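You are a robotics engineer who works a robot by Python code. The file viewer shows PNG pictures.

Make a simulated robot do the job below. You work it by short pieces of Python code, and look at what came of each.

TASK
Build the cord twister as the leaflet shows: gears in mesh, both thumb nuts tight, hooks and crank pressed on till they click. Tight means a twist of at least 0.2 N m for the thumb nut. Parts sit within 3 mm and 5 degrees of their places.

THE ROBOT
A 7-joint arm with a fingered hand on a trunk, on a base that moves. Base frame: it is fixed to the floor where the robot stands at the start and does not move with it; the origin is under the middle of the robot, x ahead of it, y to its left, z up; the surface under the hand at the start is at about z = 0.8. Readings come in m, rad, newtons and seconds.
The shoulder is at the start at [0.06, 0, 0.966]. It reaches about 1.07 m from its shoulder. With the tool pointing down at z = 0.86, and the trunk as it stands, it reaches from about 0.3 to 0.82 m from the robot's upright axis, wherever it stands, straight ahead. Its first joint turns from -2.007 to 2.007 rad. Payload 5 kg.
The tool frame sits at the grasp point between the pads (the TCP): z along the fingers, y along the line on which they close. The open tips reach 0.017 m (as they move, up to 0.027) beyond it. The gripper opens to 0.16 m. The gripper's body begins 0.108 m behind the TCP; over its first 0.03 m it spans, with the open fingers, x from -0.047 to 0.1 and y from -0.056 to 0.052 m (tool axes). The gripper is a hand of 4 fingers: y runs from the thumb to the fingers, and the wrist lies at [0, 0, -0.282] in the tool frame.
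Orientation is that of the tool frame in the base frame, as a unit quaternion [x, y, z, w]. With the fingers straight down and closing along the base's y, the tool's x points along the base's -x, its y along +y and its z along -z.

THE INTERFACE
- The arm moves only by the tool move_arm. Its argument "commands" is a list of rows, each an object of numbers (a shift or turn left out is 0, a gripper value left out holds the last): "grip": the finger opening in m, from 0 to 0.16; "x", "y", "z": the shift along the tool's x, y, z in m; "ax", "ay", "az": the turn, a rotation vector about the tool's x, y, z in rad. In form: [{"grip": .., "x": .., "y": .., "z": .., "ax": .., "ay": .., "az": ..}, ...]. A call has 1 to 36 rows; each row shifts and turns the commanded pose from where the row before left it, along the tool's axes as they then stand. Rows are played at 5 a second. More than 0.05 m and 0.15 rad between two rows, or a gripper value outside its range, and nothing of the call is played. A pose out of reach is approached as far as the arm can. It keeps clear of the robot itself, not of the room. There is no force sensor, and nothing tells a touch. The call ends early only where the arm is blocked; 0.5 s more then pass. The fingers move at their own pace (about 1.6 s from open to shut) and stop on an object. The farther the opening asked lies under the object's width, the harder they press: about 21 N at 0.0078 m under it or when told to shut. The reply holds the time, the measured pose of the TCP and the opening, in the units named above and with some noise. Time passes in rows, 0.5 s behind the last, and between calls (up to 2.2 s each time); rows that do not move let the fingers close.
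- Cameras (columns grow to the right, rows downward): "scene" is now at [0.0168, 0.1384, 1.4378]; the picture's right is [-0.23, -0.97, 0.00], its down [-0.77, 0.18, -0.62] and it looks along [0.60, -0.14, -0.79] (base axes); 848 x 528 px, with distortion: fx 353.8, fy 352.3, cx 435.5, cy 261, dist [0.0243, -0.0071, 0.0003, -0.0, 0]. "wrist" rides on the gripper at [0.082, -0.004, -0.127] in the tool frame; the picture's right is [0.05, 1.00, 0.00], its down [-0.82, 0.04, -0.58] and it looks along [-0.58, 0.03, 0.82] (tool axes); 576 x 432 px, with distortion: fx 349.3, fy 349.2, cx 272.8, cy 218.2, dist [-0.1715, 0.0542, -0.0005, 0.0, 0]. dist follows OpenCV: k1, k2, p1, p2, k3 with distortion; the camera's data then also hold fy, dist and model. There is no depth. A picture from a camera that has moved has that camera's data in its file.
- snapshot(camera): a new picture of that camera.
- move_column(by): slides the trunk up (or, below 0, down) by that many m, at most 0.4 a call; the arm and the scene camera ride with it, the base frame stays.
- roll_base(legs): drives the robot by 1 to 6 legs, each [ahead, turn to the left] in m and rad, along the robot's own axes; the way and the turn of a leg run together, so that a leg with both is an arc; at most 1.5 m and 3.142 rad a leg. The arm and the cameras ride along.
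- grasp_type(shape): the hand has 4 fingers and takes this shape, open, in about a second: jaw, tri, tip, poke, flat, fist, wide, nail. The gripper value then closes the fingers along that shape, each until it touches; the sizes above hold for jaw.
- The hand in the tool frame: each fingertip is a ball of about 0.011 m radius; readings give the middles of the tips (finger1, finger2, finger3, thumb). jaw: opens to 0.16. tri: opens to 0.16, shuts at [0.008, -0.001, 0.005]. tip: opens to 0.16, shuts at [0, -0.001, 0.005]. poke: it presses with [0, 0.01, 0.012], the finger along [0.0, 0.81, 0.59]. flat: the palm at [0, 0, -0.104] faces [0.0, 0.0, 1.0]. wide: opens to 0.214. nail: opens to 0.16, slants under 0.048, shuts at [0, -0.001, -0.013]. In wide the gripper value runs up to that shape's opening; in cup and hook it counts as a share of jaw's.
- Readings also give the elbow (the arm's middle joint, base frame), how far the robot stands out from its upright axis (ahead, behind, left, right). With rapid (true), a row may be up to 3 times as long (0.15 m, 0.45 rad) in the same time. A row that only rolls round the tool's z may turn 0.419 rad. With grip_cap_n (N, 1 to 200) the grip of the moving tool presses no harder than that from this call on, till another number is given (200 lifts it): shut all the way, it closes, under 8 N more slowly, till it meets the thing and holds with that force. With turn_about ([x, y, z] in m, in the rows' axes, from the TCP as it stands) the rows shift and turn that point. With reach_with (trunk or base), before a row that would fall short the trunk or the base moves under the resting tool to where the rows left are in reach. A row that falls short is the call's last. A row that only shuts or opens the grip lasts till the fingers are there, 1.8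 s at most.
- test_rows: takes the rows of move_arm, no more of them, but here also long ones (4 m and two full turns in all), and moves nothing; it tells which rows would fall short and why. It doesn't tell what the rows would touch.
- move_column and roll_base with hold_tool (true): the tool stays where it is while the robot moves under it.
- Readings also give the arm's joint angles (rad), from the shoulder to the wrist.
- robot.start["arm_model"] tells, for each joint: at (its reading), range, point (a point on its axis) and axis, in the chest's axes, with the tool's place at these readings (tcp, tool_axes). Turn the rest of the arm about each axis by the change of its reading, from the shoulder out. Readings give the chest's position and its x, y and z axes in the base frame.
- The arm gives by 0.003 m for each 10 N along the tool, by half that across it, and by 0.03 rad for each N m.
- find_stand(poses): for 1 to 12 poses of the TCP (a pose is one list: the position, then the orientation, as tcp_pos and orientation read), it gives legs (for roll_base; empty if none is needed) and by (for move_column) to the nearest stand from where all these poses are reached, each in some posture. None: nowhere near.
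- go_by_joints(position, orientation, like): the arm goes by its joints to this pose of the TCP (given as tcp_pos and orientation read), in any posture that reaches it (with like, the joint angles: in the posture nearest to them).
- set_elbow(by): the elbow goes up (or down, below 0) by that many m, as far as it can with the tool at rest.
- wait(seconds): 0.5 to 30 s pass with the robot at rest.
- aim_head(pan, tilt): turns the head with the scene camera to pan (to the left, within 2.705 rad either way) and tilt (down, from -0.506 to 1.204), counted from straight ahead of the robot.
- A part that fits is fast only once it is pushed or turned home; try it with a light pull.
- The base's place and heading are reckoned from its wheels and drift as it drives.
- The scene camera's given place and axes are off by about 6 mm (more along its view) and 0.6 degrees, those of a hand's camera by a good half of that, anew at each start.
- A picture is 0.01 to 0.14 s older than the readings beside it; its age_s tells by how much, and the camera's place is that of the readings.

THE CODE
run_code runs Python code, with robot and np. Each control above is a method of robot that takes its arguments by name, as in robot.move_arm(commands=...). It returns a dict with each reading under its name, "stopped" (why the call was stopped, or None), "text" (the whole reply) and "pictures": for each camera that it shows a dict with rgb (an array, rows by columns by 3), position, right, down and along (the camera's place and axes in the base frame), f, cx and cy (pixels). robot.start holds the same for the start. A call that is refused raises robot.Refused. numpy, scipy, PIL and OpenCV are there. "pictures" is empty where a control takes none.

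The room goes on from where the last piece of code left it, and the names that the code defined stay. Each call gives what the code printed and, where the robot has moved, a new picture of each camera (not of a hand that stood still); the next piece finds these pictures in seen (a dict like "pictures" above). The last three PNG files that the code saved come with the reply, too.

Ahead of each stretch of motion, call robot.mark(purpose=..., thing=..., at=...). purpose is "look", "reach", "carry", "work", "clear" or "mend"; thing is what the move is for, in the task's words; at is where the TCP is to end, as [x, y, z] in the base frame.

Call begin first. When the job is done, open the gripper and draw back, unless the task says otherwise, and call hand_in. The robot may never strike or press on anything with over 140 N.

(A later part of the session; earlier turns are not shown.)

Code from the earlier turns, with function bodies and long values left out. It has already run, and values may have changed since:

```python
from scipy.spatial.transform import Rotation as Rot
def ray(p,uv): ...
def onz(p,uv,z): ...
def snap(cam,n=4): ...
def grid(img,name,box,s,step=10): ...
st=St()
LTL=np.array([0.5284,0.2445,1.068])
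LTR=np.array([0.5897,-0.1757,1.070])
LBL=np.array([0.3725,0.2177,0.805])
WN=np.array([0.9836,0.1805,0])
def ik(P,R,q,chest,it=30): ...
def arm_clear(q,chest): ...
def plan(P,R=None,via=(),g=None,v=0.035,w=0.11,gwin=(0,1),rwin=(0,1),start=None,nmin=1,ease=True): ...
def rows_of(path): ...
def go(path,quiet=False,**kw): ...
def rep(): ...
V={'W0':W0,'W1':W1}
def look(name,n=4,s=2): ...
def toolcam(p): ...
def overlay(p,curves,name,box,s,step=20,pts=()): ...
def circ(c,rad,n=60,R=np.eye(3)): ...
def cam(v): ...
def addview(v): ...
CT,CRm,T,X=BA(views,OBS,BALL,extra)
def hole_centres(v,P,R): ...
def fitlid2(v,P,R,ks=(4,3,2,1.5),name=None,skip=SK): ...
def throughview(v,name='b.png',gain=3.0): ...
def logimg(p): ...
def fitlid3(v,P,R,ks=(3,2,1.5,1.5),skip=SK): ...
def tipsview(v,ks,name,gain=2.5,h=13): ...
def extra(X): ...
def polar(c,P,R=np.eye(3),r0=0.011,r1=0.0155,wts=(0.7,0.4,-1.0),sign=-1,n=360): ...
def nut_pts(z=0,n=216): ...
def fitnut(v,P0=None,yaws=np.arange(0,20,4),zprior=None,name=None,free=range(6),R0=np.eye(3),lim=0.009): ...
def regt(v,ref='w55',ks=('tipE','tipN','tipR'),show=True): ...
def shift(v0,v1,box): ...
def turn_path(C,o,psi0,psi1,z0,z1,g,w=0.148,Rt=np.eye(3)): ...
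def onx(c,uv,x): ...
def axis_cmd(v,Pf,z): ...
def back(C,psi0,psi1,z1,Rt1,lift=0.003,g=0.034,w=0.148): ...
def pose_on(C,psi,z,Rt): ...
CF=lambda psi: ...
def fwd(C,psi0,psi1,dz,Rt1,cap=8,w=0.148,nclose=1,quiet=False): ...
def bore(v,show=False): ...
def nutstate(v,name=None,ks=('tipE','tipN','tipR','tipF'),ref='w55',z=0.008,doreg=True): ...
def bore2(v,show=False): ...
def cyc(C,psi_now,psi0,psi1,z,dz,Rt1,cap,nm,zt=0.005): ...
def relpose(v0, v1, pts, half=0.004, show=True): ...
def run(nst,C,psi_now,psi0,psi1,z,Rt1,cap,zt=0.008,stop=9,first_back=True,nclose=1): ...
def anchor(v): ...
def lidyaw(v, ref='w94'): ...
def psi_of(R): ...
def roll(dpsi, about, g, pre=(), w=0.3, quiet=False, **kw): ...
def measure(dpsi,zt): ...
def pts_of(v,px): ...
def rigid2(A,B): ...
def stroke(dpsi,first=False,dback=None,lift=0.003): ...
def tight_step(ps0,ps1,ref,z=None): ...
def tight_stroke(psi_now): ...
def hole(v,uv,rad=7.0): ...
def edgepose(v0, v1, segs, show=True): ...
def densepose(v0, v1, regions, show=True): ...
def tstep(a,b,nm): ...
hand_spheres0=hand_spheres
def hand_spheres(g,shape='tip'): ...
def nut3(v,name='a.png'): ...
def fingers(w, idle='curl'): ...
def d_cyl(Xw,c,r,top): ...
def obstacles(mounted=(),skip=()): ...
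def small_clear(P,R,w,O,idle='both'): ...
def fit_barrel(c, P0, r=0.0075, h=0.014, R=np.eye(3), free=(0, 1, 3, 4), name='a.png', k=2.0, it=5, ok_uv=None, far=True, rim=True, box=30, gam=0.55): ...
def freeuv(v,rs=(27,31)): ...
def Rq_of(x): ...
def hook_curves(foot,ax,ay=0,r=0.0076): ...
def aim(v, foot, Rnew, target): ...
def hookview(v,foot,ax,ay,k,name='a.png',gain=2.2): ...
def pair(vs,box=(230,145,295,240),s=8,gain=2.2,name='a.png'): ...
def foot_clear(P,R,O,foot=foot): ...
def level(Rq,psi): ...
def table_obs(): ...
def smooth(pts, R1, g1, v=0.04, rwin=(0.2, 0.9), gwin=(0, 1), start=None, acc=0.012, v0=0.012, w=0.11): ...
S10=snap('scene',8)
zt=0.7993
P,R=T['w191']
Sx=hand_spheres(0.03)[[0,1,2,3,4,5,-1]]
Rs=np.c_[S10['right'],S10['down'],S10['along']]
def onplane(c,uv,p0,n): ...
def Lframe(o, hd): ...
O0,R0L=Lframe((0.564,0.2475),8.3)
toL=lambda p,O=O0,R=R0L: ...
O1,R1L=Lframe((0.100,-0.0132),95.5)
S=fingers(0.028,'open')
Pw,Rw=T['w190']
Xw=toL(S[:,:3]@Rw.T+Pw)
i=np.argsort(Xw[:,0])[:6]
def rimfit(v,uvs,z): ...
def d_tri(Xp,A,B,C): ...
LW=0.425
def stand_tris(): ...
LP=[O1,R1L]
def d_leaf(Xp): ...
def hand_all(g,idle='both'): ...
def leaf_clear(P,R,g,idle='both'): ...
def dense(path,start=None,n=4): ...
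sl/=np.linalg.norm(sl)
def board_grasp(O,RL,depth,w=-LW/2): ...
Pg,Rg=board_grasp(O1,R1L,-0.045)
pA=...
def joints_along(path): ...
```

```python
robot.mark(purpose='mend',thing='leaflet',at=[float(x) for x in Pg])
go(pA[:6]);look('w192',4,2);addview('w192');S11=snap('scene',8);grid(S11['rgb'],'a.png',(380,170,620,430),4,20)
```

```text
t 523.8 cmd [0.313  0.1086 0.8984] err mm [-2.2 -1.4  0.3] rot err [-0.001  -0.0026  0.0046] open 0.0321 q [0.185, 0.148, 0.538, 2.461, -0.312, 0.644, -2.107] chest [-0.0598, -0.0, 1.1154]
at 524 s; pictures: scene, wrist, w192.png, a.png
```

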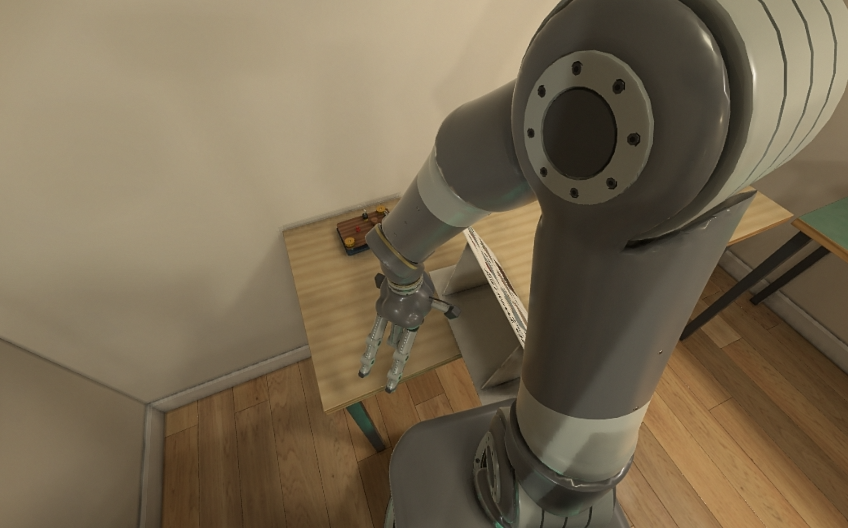

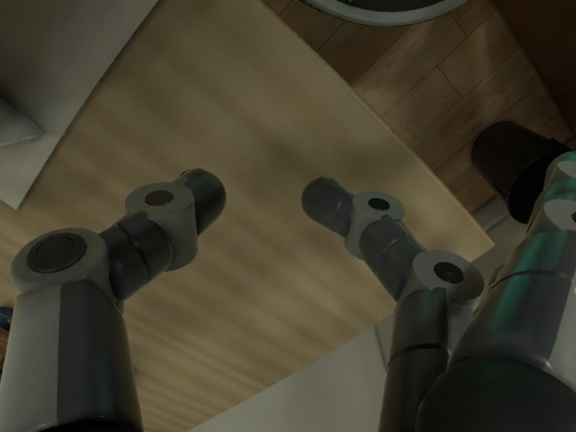

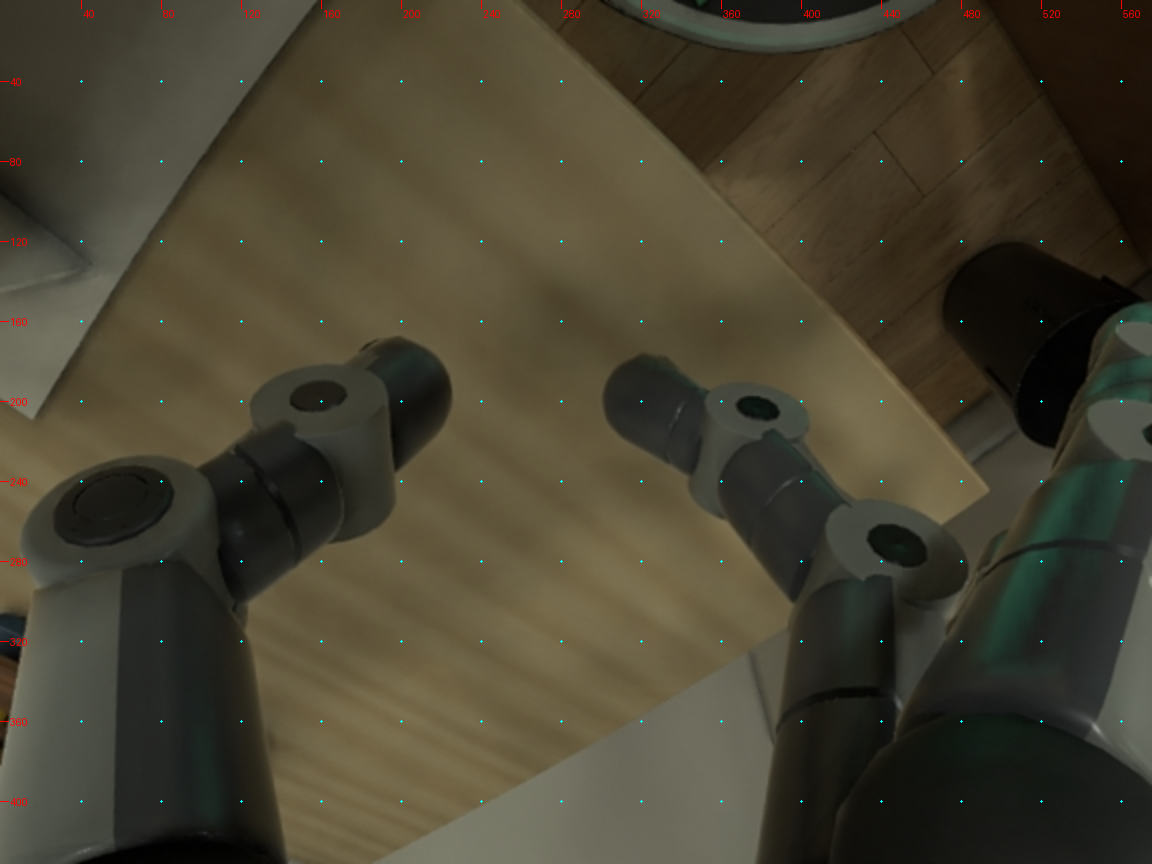

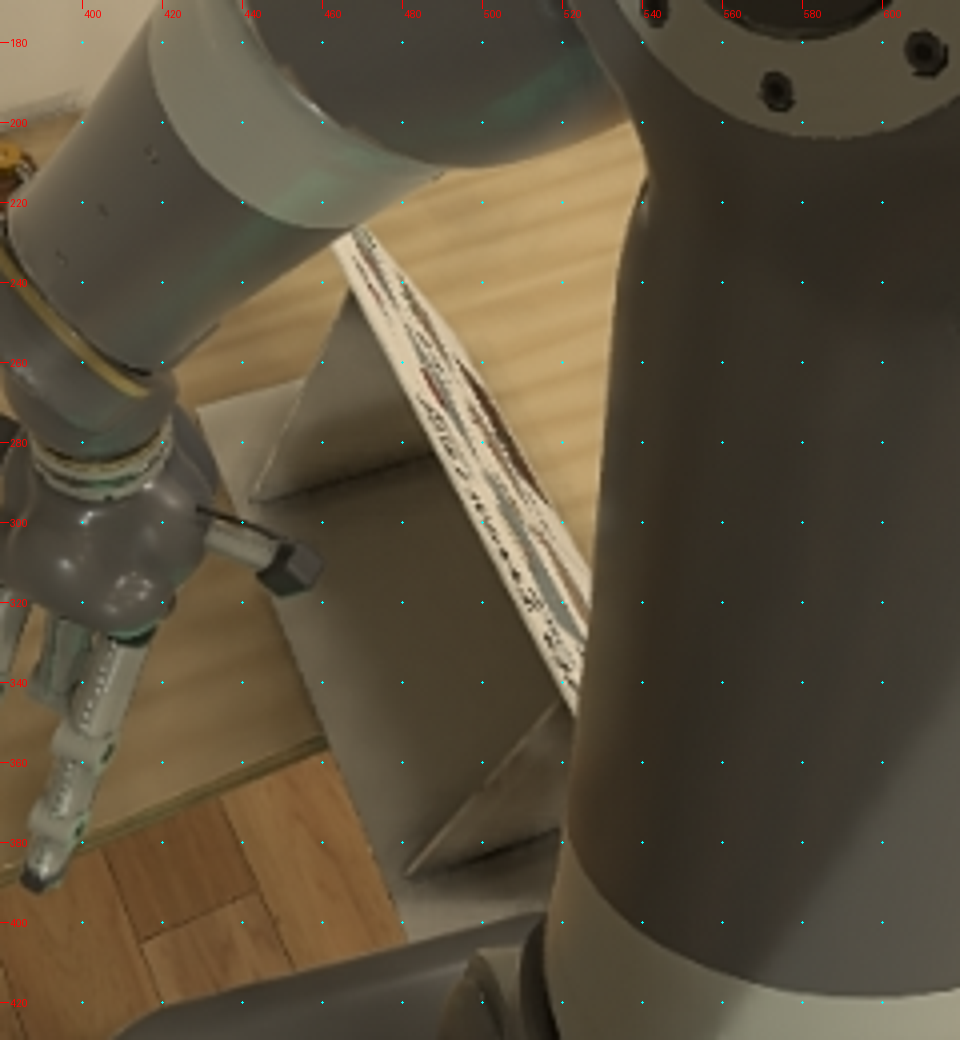

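```python
c=cam('w192');rr=onz(c,np.array([16.5,208.5]),zt+0.002);re=onz(c,np.array([156.,0.]),zt+0.002);print(rr,re,toL(rr,O1,R1L),toL(re,O1,R1L),toL(onz(c,np.array([46.,132.]),zt+0.003),O1,R1L))
pA2=smooth([(0.32,0.135,0.96),(0.325,0.13,1.05),(0.32,0.07,1.125),Pg],Rg,0.034,v=0.03,rwin=(0.1,0.9),v0=0.012,acc=0.008)
print([int(leaf_clear(p,r_,g,'open')*1e3) for p,r_,g in pA2],robot.test_rows(commands=rows_of(pA2))['text'][:100])
assert min(leaf_clear(p,r_,g,'open') for p,r_,g in dense(pA2))>0.028 and leaf_clear(Pg,Rg,0.16,'open')>0.03
go(pA2);r=robot.grasp_type(shape='jaw');st.r=r;st.g=0.16;rep()
look('w193',4,2);addview('w193')
```

```text
[0.5178 0.0254 0.8013] [0.3114 0.0066 0.8013] [-0.0016 -0.4195  0.002 ] [-0.0006 -0.2123  0.002 ] [-0.0109 -0.3345  0.003 ]
[56, 60, 73, 94, 101, 99, 101, 102, 91, 82, 74, 61, 49, 39, 34] every row is in reach
fingertips at the last pose, as now bent (base frame): [[0.27, 0.104, 1.058], 
t 527.2 cmd [ 0.3128 -0.0059  1.1081] err mm [-1.4 -0.8  1.1] rot err [0.0039 0.0004 0.0035] open 0.0323 q [0.241, -0.246, 0.583, 2.264, -0.829, 1.468, -1.611] chest [-0.0599, 0.0002, 1.1154]
t 528.1 cmd [ 0.3128 -0.0059  1.1081] err mm [-1.5 -0.4  1.2] rot err [0.0019 0.0003 0.0035] open 0.1593 q [0.241, -0.246, 0.585, 2.264, -0.831, 1.468, -1.609] chest [-0.0599, 0.0003, 1.1154]
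at 528 s; pictures: scene, wrist, w193.png
```

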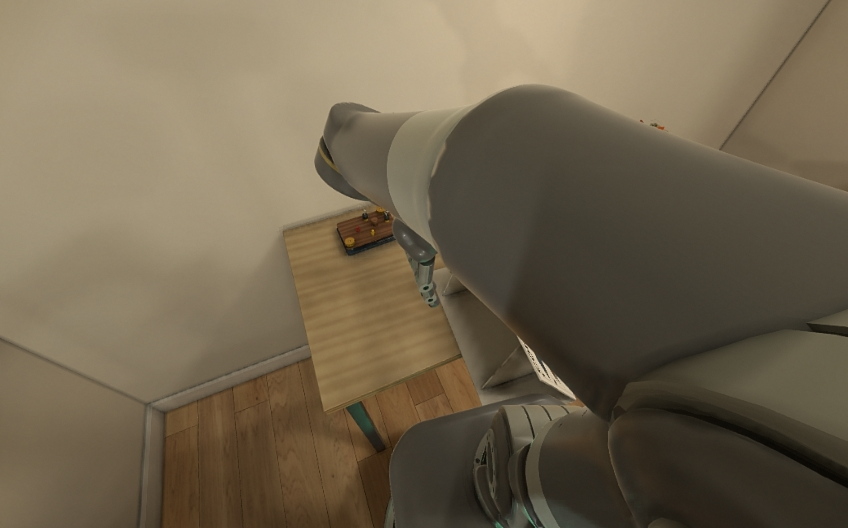

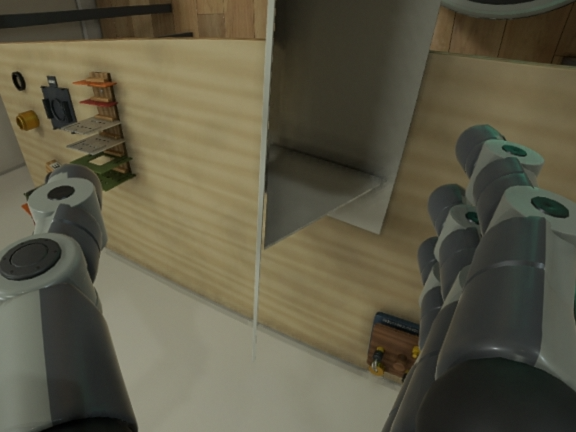

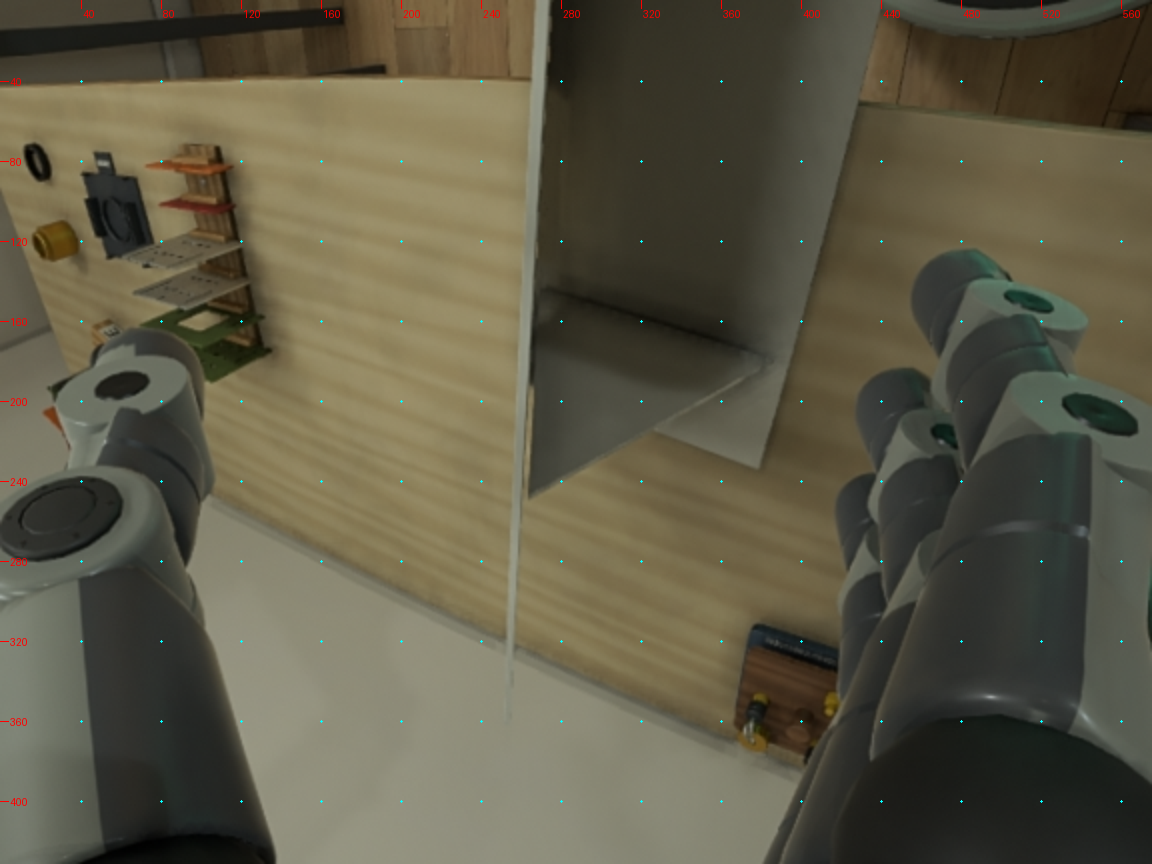

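```python
c=toolcam(V['w193']);Ee=onz(c,np.array([[270.5,2.],[263.5,130.],[259.,225.],[254.5,325.],[253.3,358.]]),0.046);print(np.round(Ee,4))
Tp,Tr=T['w193']
def Lpts(O,R,pts): return O+np.array(pts)@R.T
edge=Lpts(O1,R1L,[(-0.036,w,0.270) for w in np.linspace(0,-0.42,43)]);bot=Lpts(O1,R1L,[(-0.194,w,0.003) for w in np.linspace(0,-0.42,43)]);rear=Lpts(O1,R1L,[(0,w,0.003) for w in np.linspace(0,-0.42,43)])
overlay(cam('w193'),[edge[14:],bot[10:],rear[10:]],'a.png',(200,0,460,400),3,40)
```

```text
[[ 0.0767 -0.0012  0.046 ]
 [ 0.0164 -0.0019  0.046 ]
 [-0.0442 -0.0025  0.046 ]
 [-0.1416 -0.0036  0.046 ]
 [-0.1885 -0.0039  0.046 ]]
at 528 s; pictures: a.png
```

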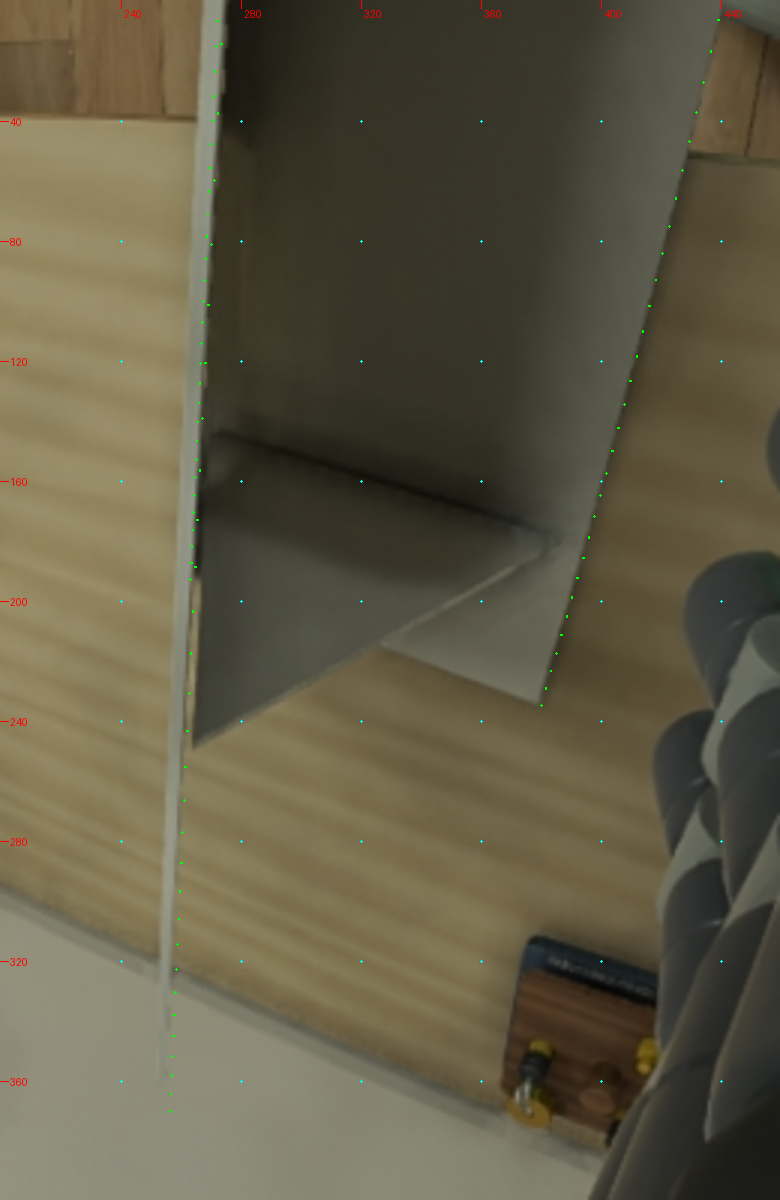

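```python
Rg2=st.R@Rot.from_euler('z',0.010).as_matrix();Pg2=st.P+st.R@np.array([0.001,-0.0012,0.098])
pB=plan(Pg2,Rg2,g=0.014,nmin=9,v=0.02,gwin=(0,0.95));print(robot.test_rows(commands=rows_of(pB))['text'][:300])
go(pB);go([(Pg2,Rg2,0.012)],quiet=True);look('w194',4,2);addview('w194');print(st.r['fingertips'],st.r['opening'])
print(np.round(onz(toolcam(V['w194']),np.array([[270.,300.]]),-0.052),4))
```

```text
every row is in reach
fingertips at the last pose, as now bent (base frame): [[0.279, 0.015, 0.973], [0.309, 0.015, 0.973], [0.339, 0.02, 0.974], [0.322, -0.137, 1.065]]
t 530.4 cmd [ 0.3167 -0.0566  1.0243] err mm [-1.9 -0.4 -0.2] rot err [ 0.0038 -0.0027 -0.0022] open 0.0441 q [0.288, -0.129, 0.531, 2.424, -0.874, 1.154, -1.384] chest [-0.06, 0.0003, 1.1154]
[[0.0296, 0.0151, 0.0056], [0.0005, 0.0152, 0.0072], [-0.0305, 0.0158, 0.0057], [0.0004, -0.0172, 0.0031]] 0.0114
[[-0.0008  0.003  -0.052 ]]
at 532 s; pictures: scene, wrist, w194.png
```

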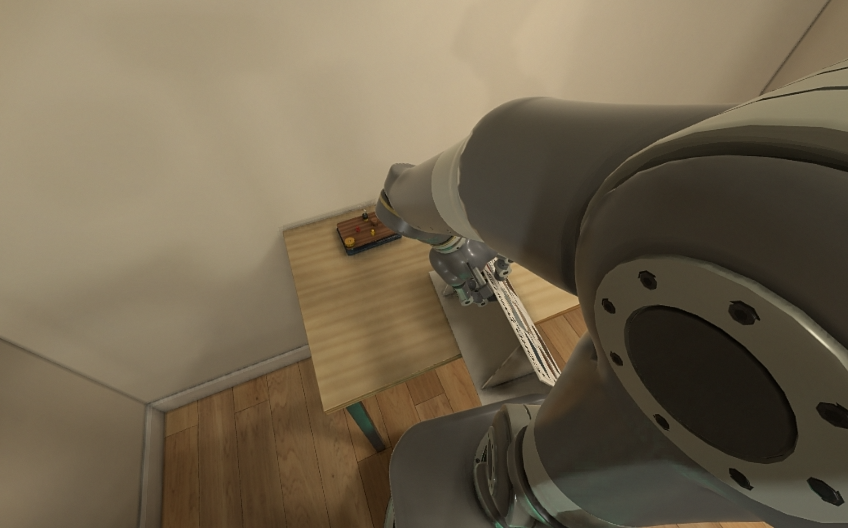

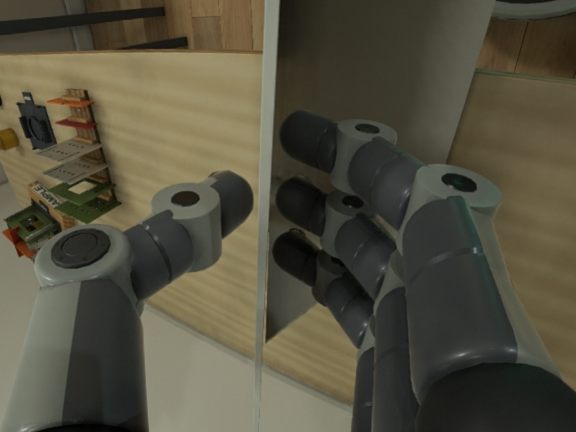

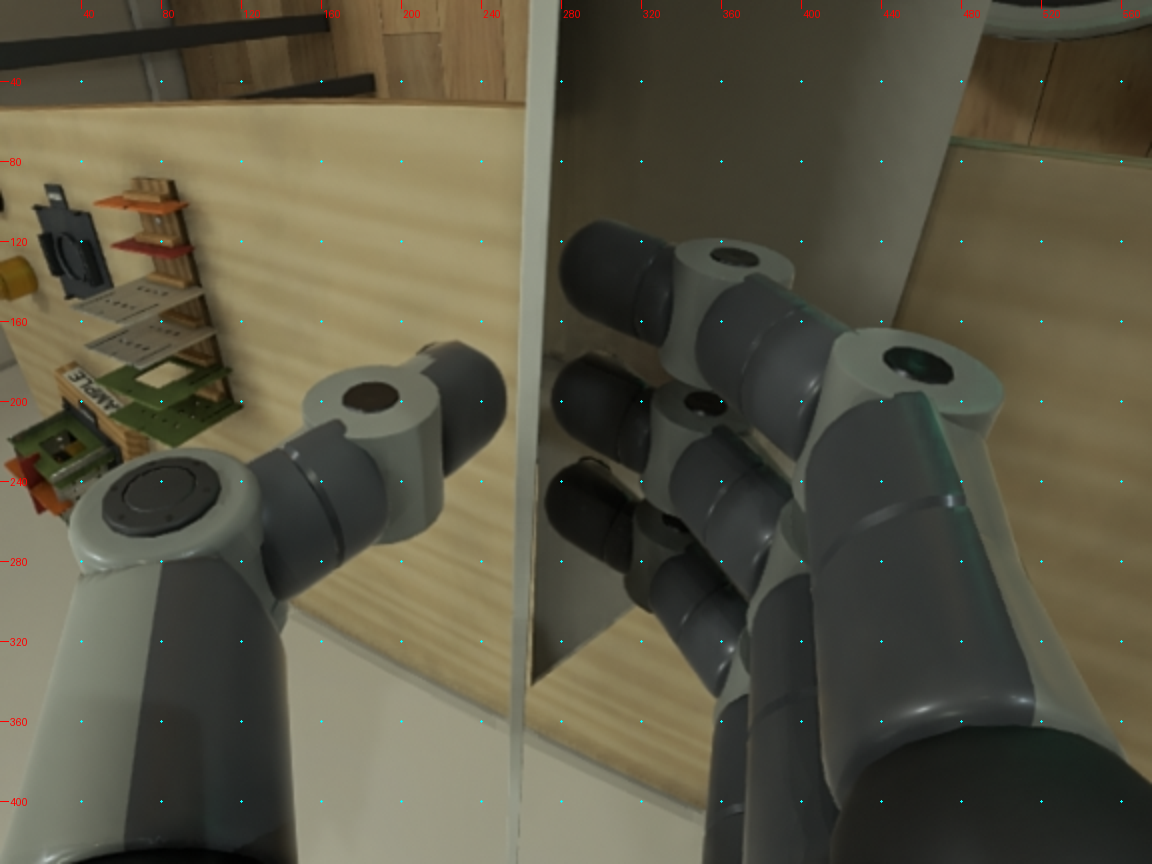

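```python
go([(st.P,st.R,0.0),(st.P,st.R,0.0)],grip_cap_n=200);look('w195',4,0);addview('w195');print(st.r['fingertips'])
Pgrip,Rgrip=st.P.copy(),st.R.copy()
go([(Pgrip+[0.0005*i,0,0.003*i],Rgrip,0.0) for i in (1,2,3,4)]);look('w196',4,2);addview('w196');print(st.r['fingertips'])
```

```text
t 533.1 cmd [ 0.3167 -0.0566  1.0243] err mm [-1.7 -1.3 -1.9] rot err [0.0061 0.0004 0.001 ] open 0.0 q [0.288, -0.129, 0.531, 2.426, -0.873, 1.152, -1.384] chest [-0.0598, 0.0002, 1.1154]
[[0.0306, 0.0092, 0.0065], [-0.0004, 0.0091, 0.0058], [-0.0306, 0.0107, 0.0061], [0.0003, -0.0106, 0.0023]]
t 534.3 cmd [ 0.3187 -0.0566  1.0363] err mm [-1.6 -0.   1. ] rot err [ 0.0037 -0.0002 -0.0008] open 0.0 q [0.286, -0.15, 0.524, 2.403, -0.864, 1.192, -1.433] chest [-0.0598, 0.0002, 1.1154]
[[0.0306, 0.0092, 0.0065], [-0.0004, 0.0091, 0.0058], [-0.0306, 0.0107, 0.0061], [0.0003, -0.0106, 0.0023]]
at 534 s; pictures: scene, wrist, w196.png
```

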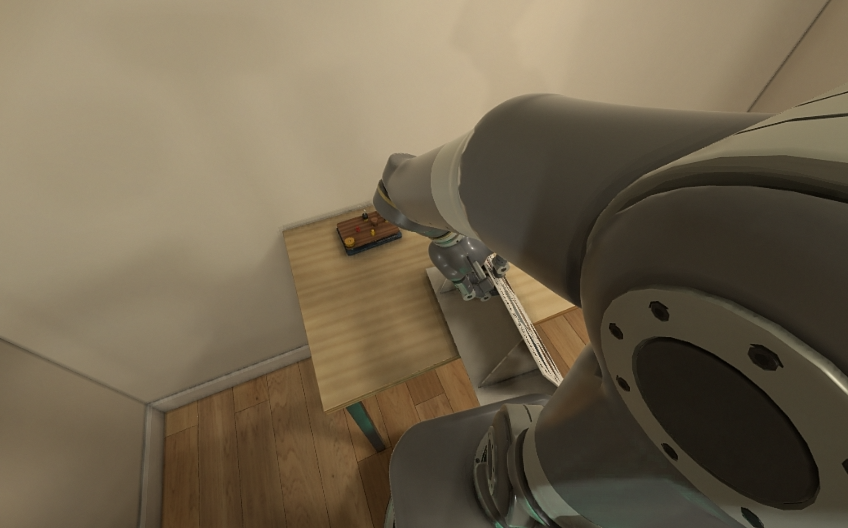

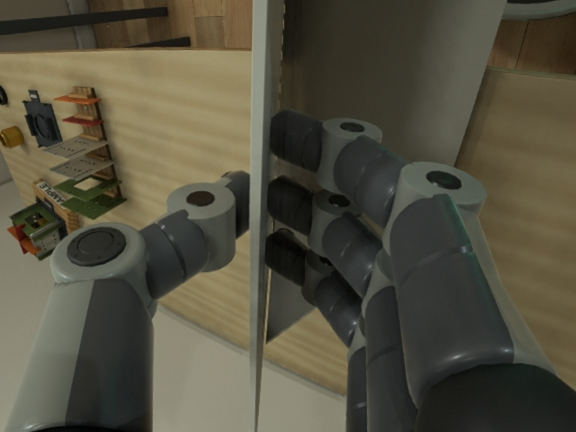

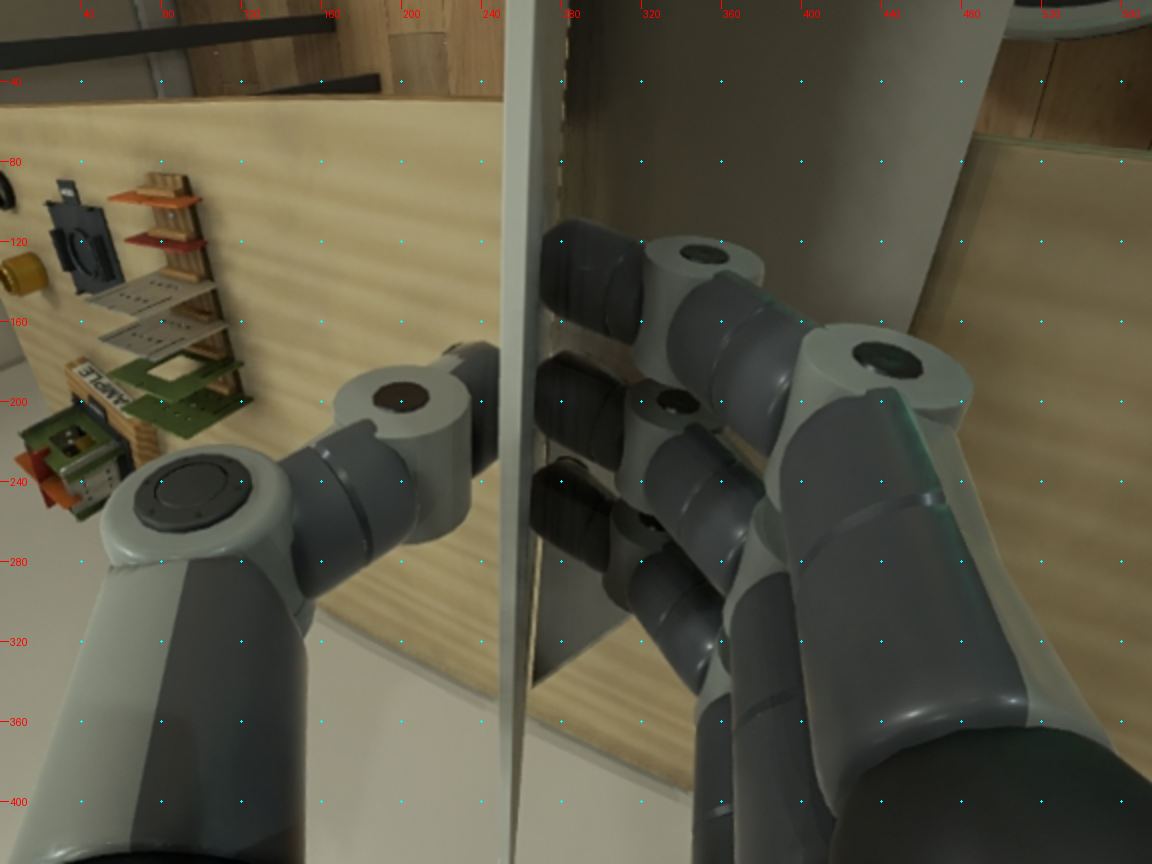

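```python
Prel=(Pgrip-O1)@R1L;Rrel=R1L.T@Rgrip
Pend=O0+R0L@Prel;Rend=R0L@Rrel;print(Pend)
def pitch(R,deg): return R@Rot.from_euler('x',np.radians(deg)).as_matrix()
Pup=Pgrip+[0.006,0.002,0.028]
pC=smooth([(Pup+Pend+[0,0,0.028])/2+[0,0,0.002],Pend+[0,0,0.028]],Rend,0.0,v=0.02,rwin=(0.03,1.0),start=(Pup,Rgrip,0.0),v0=0.004,acc=0.003,w=0.11)
cs=[]
for p,r_,g in pC:
    RL=r_@Rrel.T;O_=p-RL@Prel;cs.append(Lpts(O_,RL,[(0,0,0),(-0.194,0,0),(-0.194,-0.42,0),(0,-0.42,0)]))
cs=np.array(cs);print(len(pC),'min x',cs[...,0].min(),'min y',cs[...,1].min(),'max a',(cs[...,:2]@WN[:2]).max(),'z',cs[...,2].min())
pl=plan(Pup,Rgrip,nmin=3,ease=False)
print(np.round(joints_along(pl+pC)[::4,:7],2));print(robot.test_rows(commands=rows_of(pl+pC+plan(Pend,Rend,start=pC[-1])))['text'][:200])
go(pl);look('w197',4,2);addview('w197')
```

```text
[0.5313 0.029  1.0243]
23 min x 0.10833028366246394 min y -0.2459380976687751 max a 0.6069088080843051 z 0.8272999999999999
[[ 0.29 -0.15  0.53  2.39 -0.87  1.21 -1.44]
 [ 0.29 -0.14  0.53  2.35 -0.87  1.25 -1.47]
 [ 0.29  0.04  0.57  2.18 -0.96  1.42 -1.32]
 [ 0.24  0.29  0.53  1.9  -1.04  1.71 -1.11]
 [ 0.19  0.5   0.45  1.59 -1.05  1.97 -0.94]
 [ 0.15  0.66  0.39  1.31 -1.03  2.17 -0.8 ]
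 [ 0.13  0.75  0.36  1.16 -1.04  2.27 -0.75]]
every row is in reach
fingertips at the last pose, as now bent (base frame): [[0.53, 0.058, 1.016], [0.534, 0.029, 1.016], [0.539, -0.001, 1.015], [0.519, 0.027, 1.028]]
t 535.3 cmd [ 0.3227 -0.0546  1.0523] err mm [-1.2 -1.6  0.9] rot err [ 0.0036  0.0017 -0.0014] open 0.0 q [0.283, -0.166, 0.515, 2.368, -0.859, 1.239, -1.485] chest [-0.0597, 0.0002, 1.1154]
at 535 s; pictures: scene, wrist, w197.png
```

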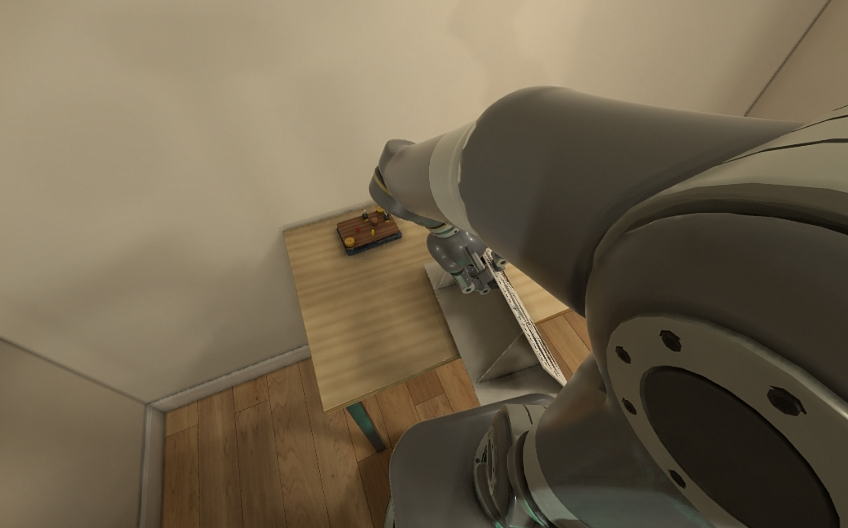

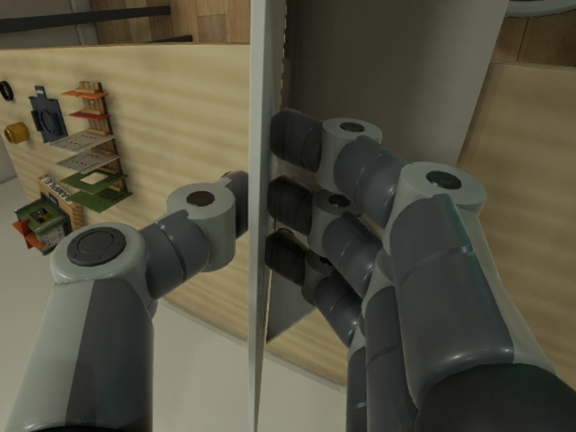

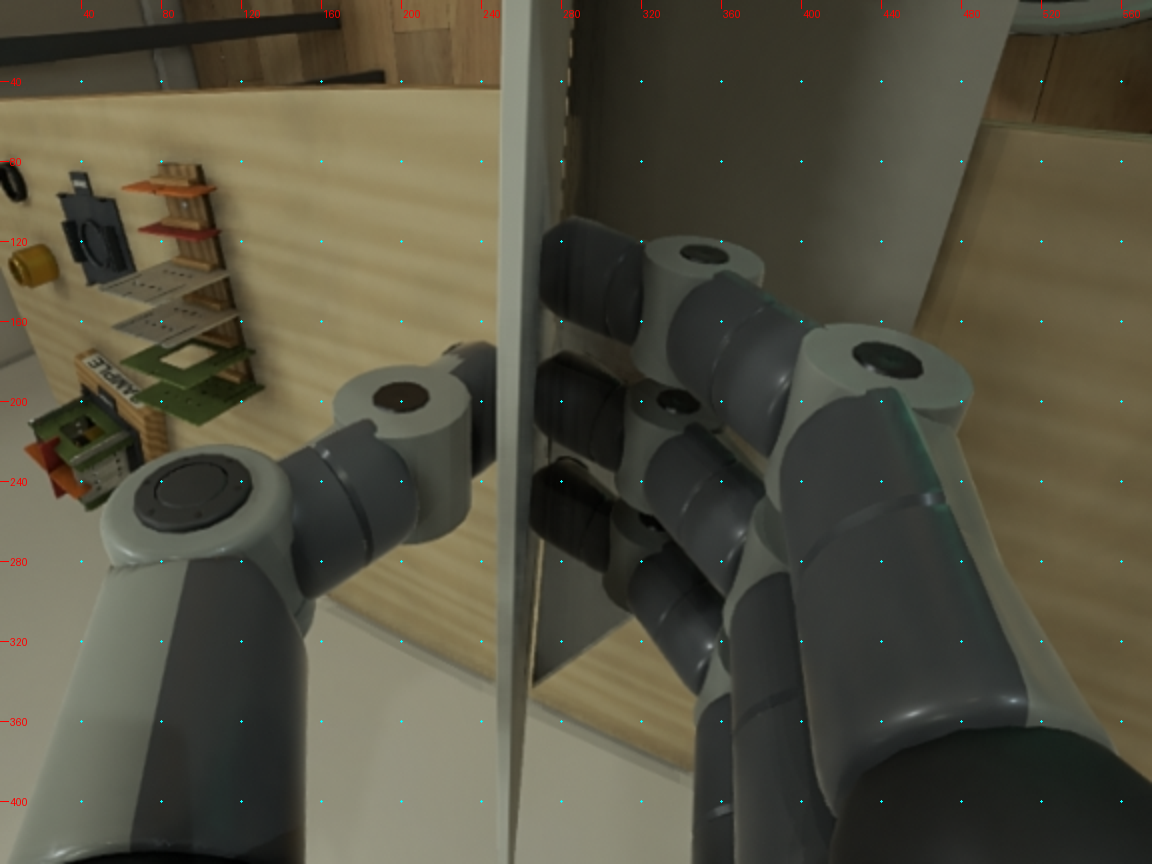

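```python
go(pC);look('w198',4,2);addview('w198');S12=snap('scene',8)
edge=Lpts(O0,R0L,[(-0.036,w,0.298) for w in np.linspace(0,-0.42,43)]);bot=Lpts(O0,R0L,[(-0.194,w,0.025) for w in np.linspace(0,-0.42,43)])
overlay(S12,[edge,bot],'a.png',(280,130,680,430),3,40)
```

```text
t 540.5 cmd [0.5313 0.029  1.0523] err mm [-1.4 -1.6  0.9] rot err [-0.002   0.0025  0.005 ] open 0.0 q [0.117, 0.75, 0.342, 1.152, -1.04, 2.279, -0.759] chest [-0.061, -0.0005, 1.1137]
at 540 s; pictures: scene, wrist, w198.png, a.png
```

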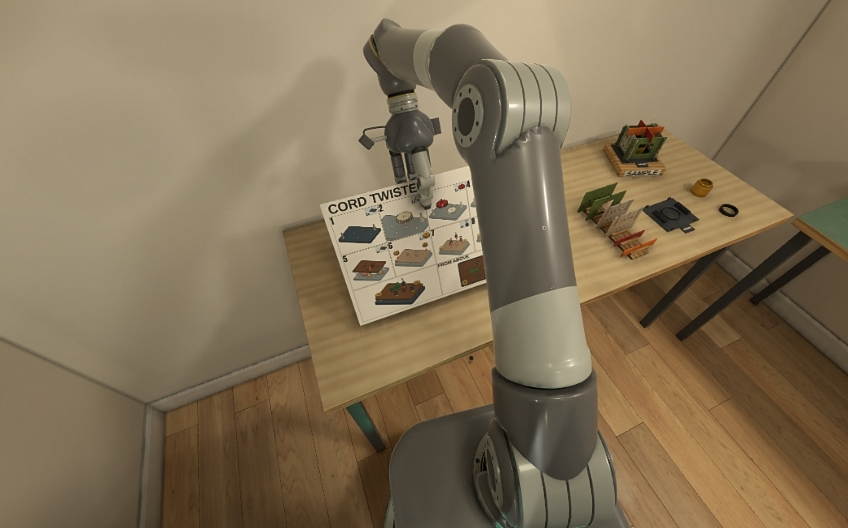

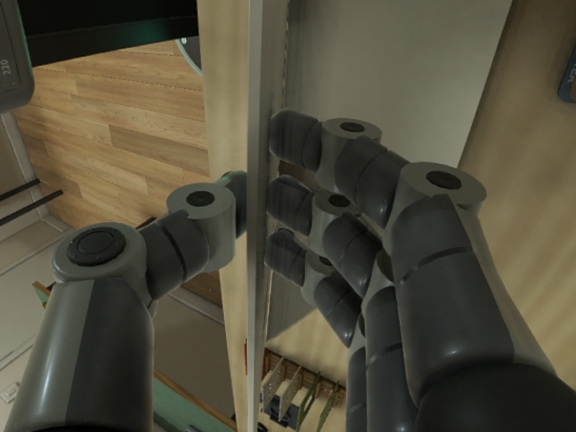

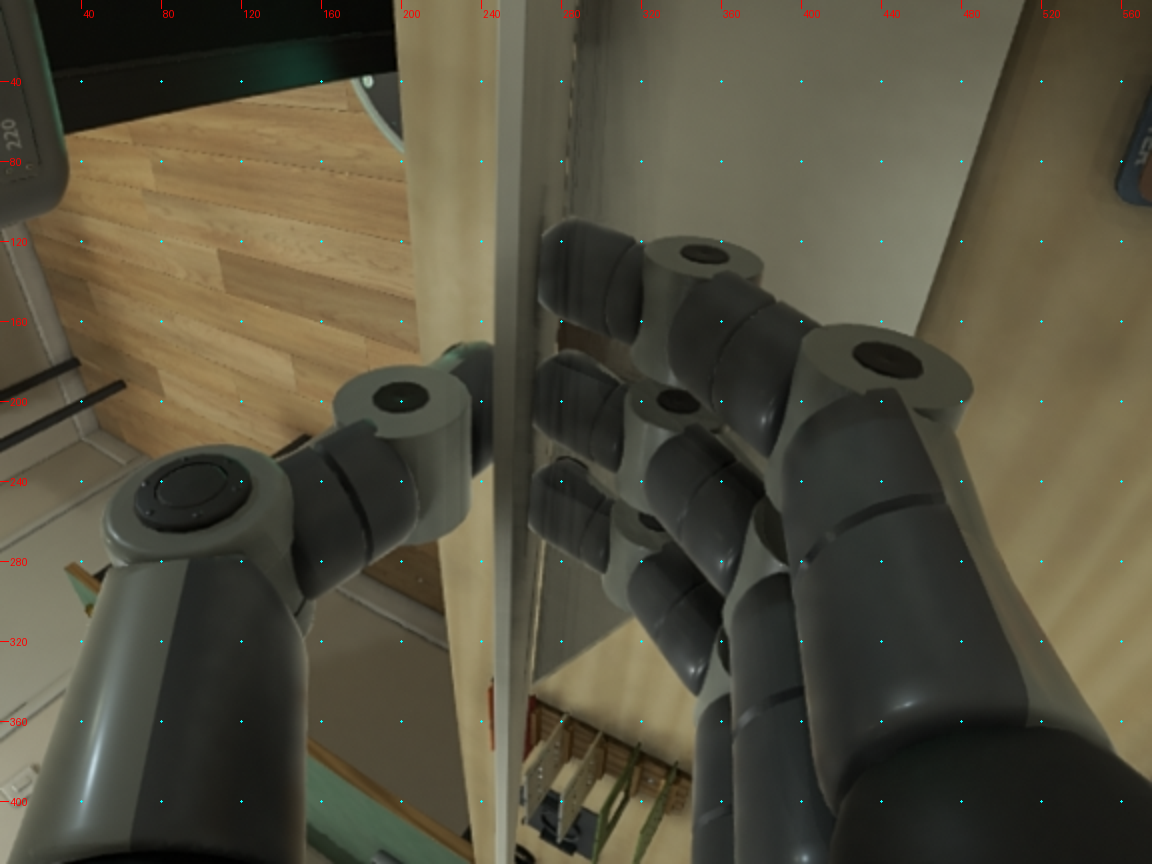

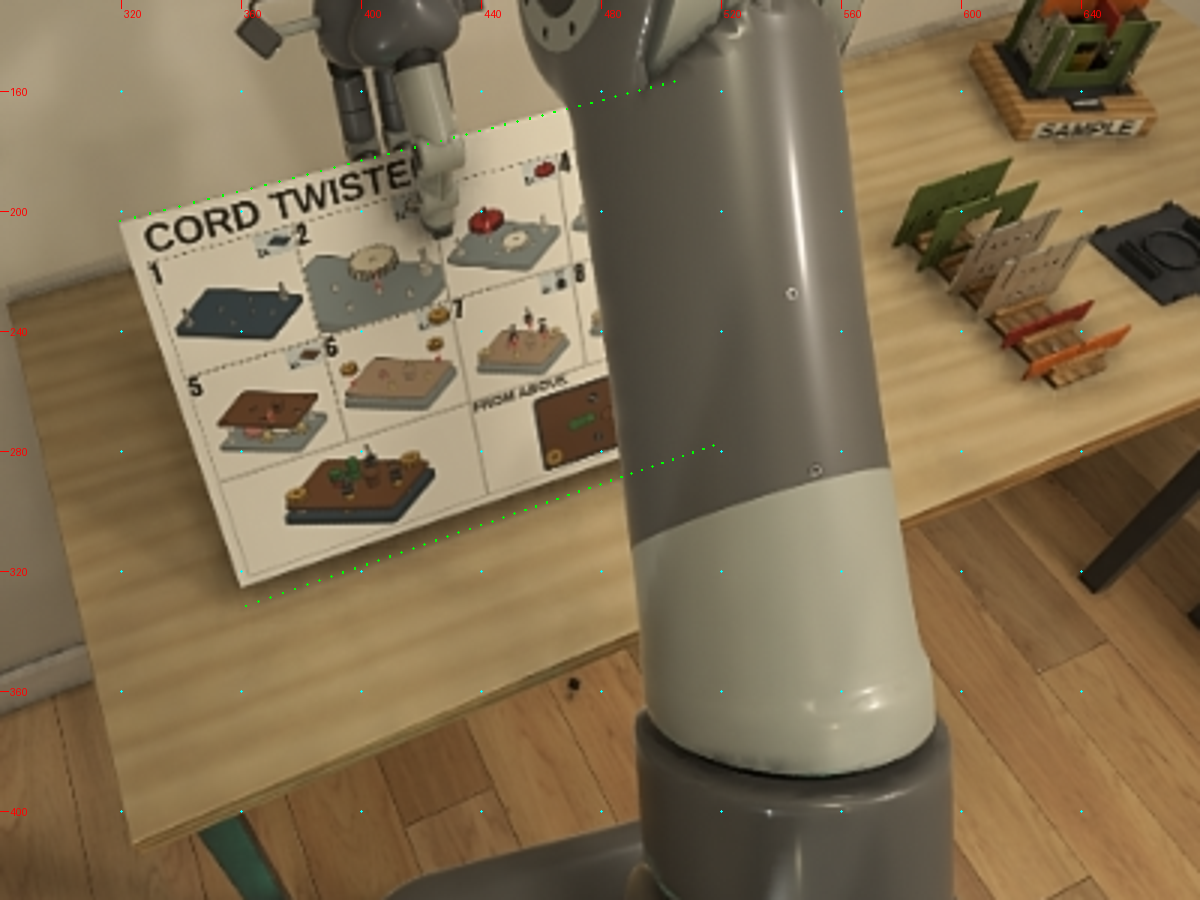

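```python
Rset=pitch(Rend,3.0);Pset=Pend+[0.001,0.001,-0.0015]
pD=smooth([Pset+[0,0,0.012],Pset],Rset,0.0,v=0.006,rwin=(0,0.6),v0=0.002,acc=0.002);print(len(pD))
go(pD);look('w199',4,0);addview('w199')
go([(st.P,st.R,0.035)]);look('w200',4,2);addview('w200');S13=snap('scene',8)
edge=Lpts(O0,R0L,[(-0.036,w,0.270) for w in np.linspace(0,-0.42,43)]);bot=Lpts(O0,R0L,[(-0.194,w,0.005) for w in np.linspace(0,-0.42,43)])
overlay(S13,[edge,bot],'a.png',(280,130,680,430),3,40)
print('hook on floor',onz(S13,np.array([470.5,358.]),0.007),S13['position'])
```

```text
7
t 542.1 cmd [0.5323 0.03   1.0228] err mm [-0.6 -2.1  2.4] rot err [ 0.0028 -0.0069  0.002 ] open 0.0 q [0.105, 0.813, 0.33, 1.131, -1.044, 2.279, -0.757] chest [-0.0608, -0.0005, 1.1138]
t 543.5 cmd [0.5323 0.03   1.0228] err mm [-1.1 -1.8  2.3] rot err [ 0.0039 -0.0037  0.0061] open 0.0346 q [0.105, 0.812, 0.33, 1.134, -1.042, 2.279, -0.759] chest [-0.061, -0.0005, 1.1138]
hook on floor [ 0.5629 -0.1734  0.007 ] [-0.0433  0.1385  1.5869]
at 544 s; pictures: scene, wrist, w200.png, a.png
```

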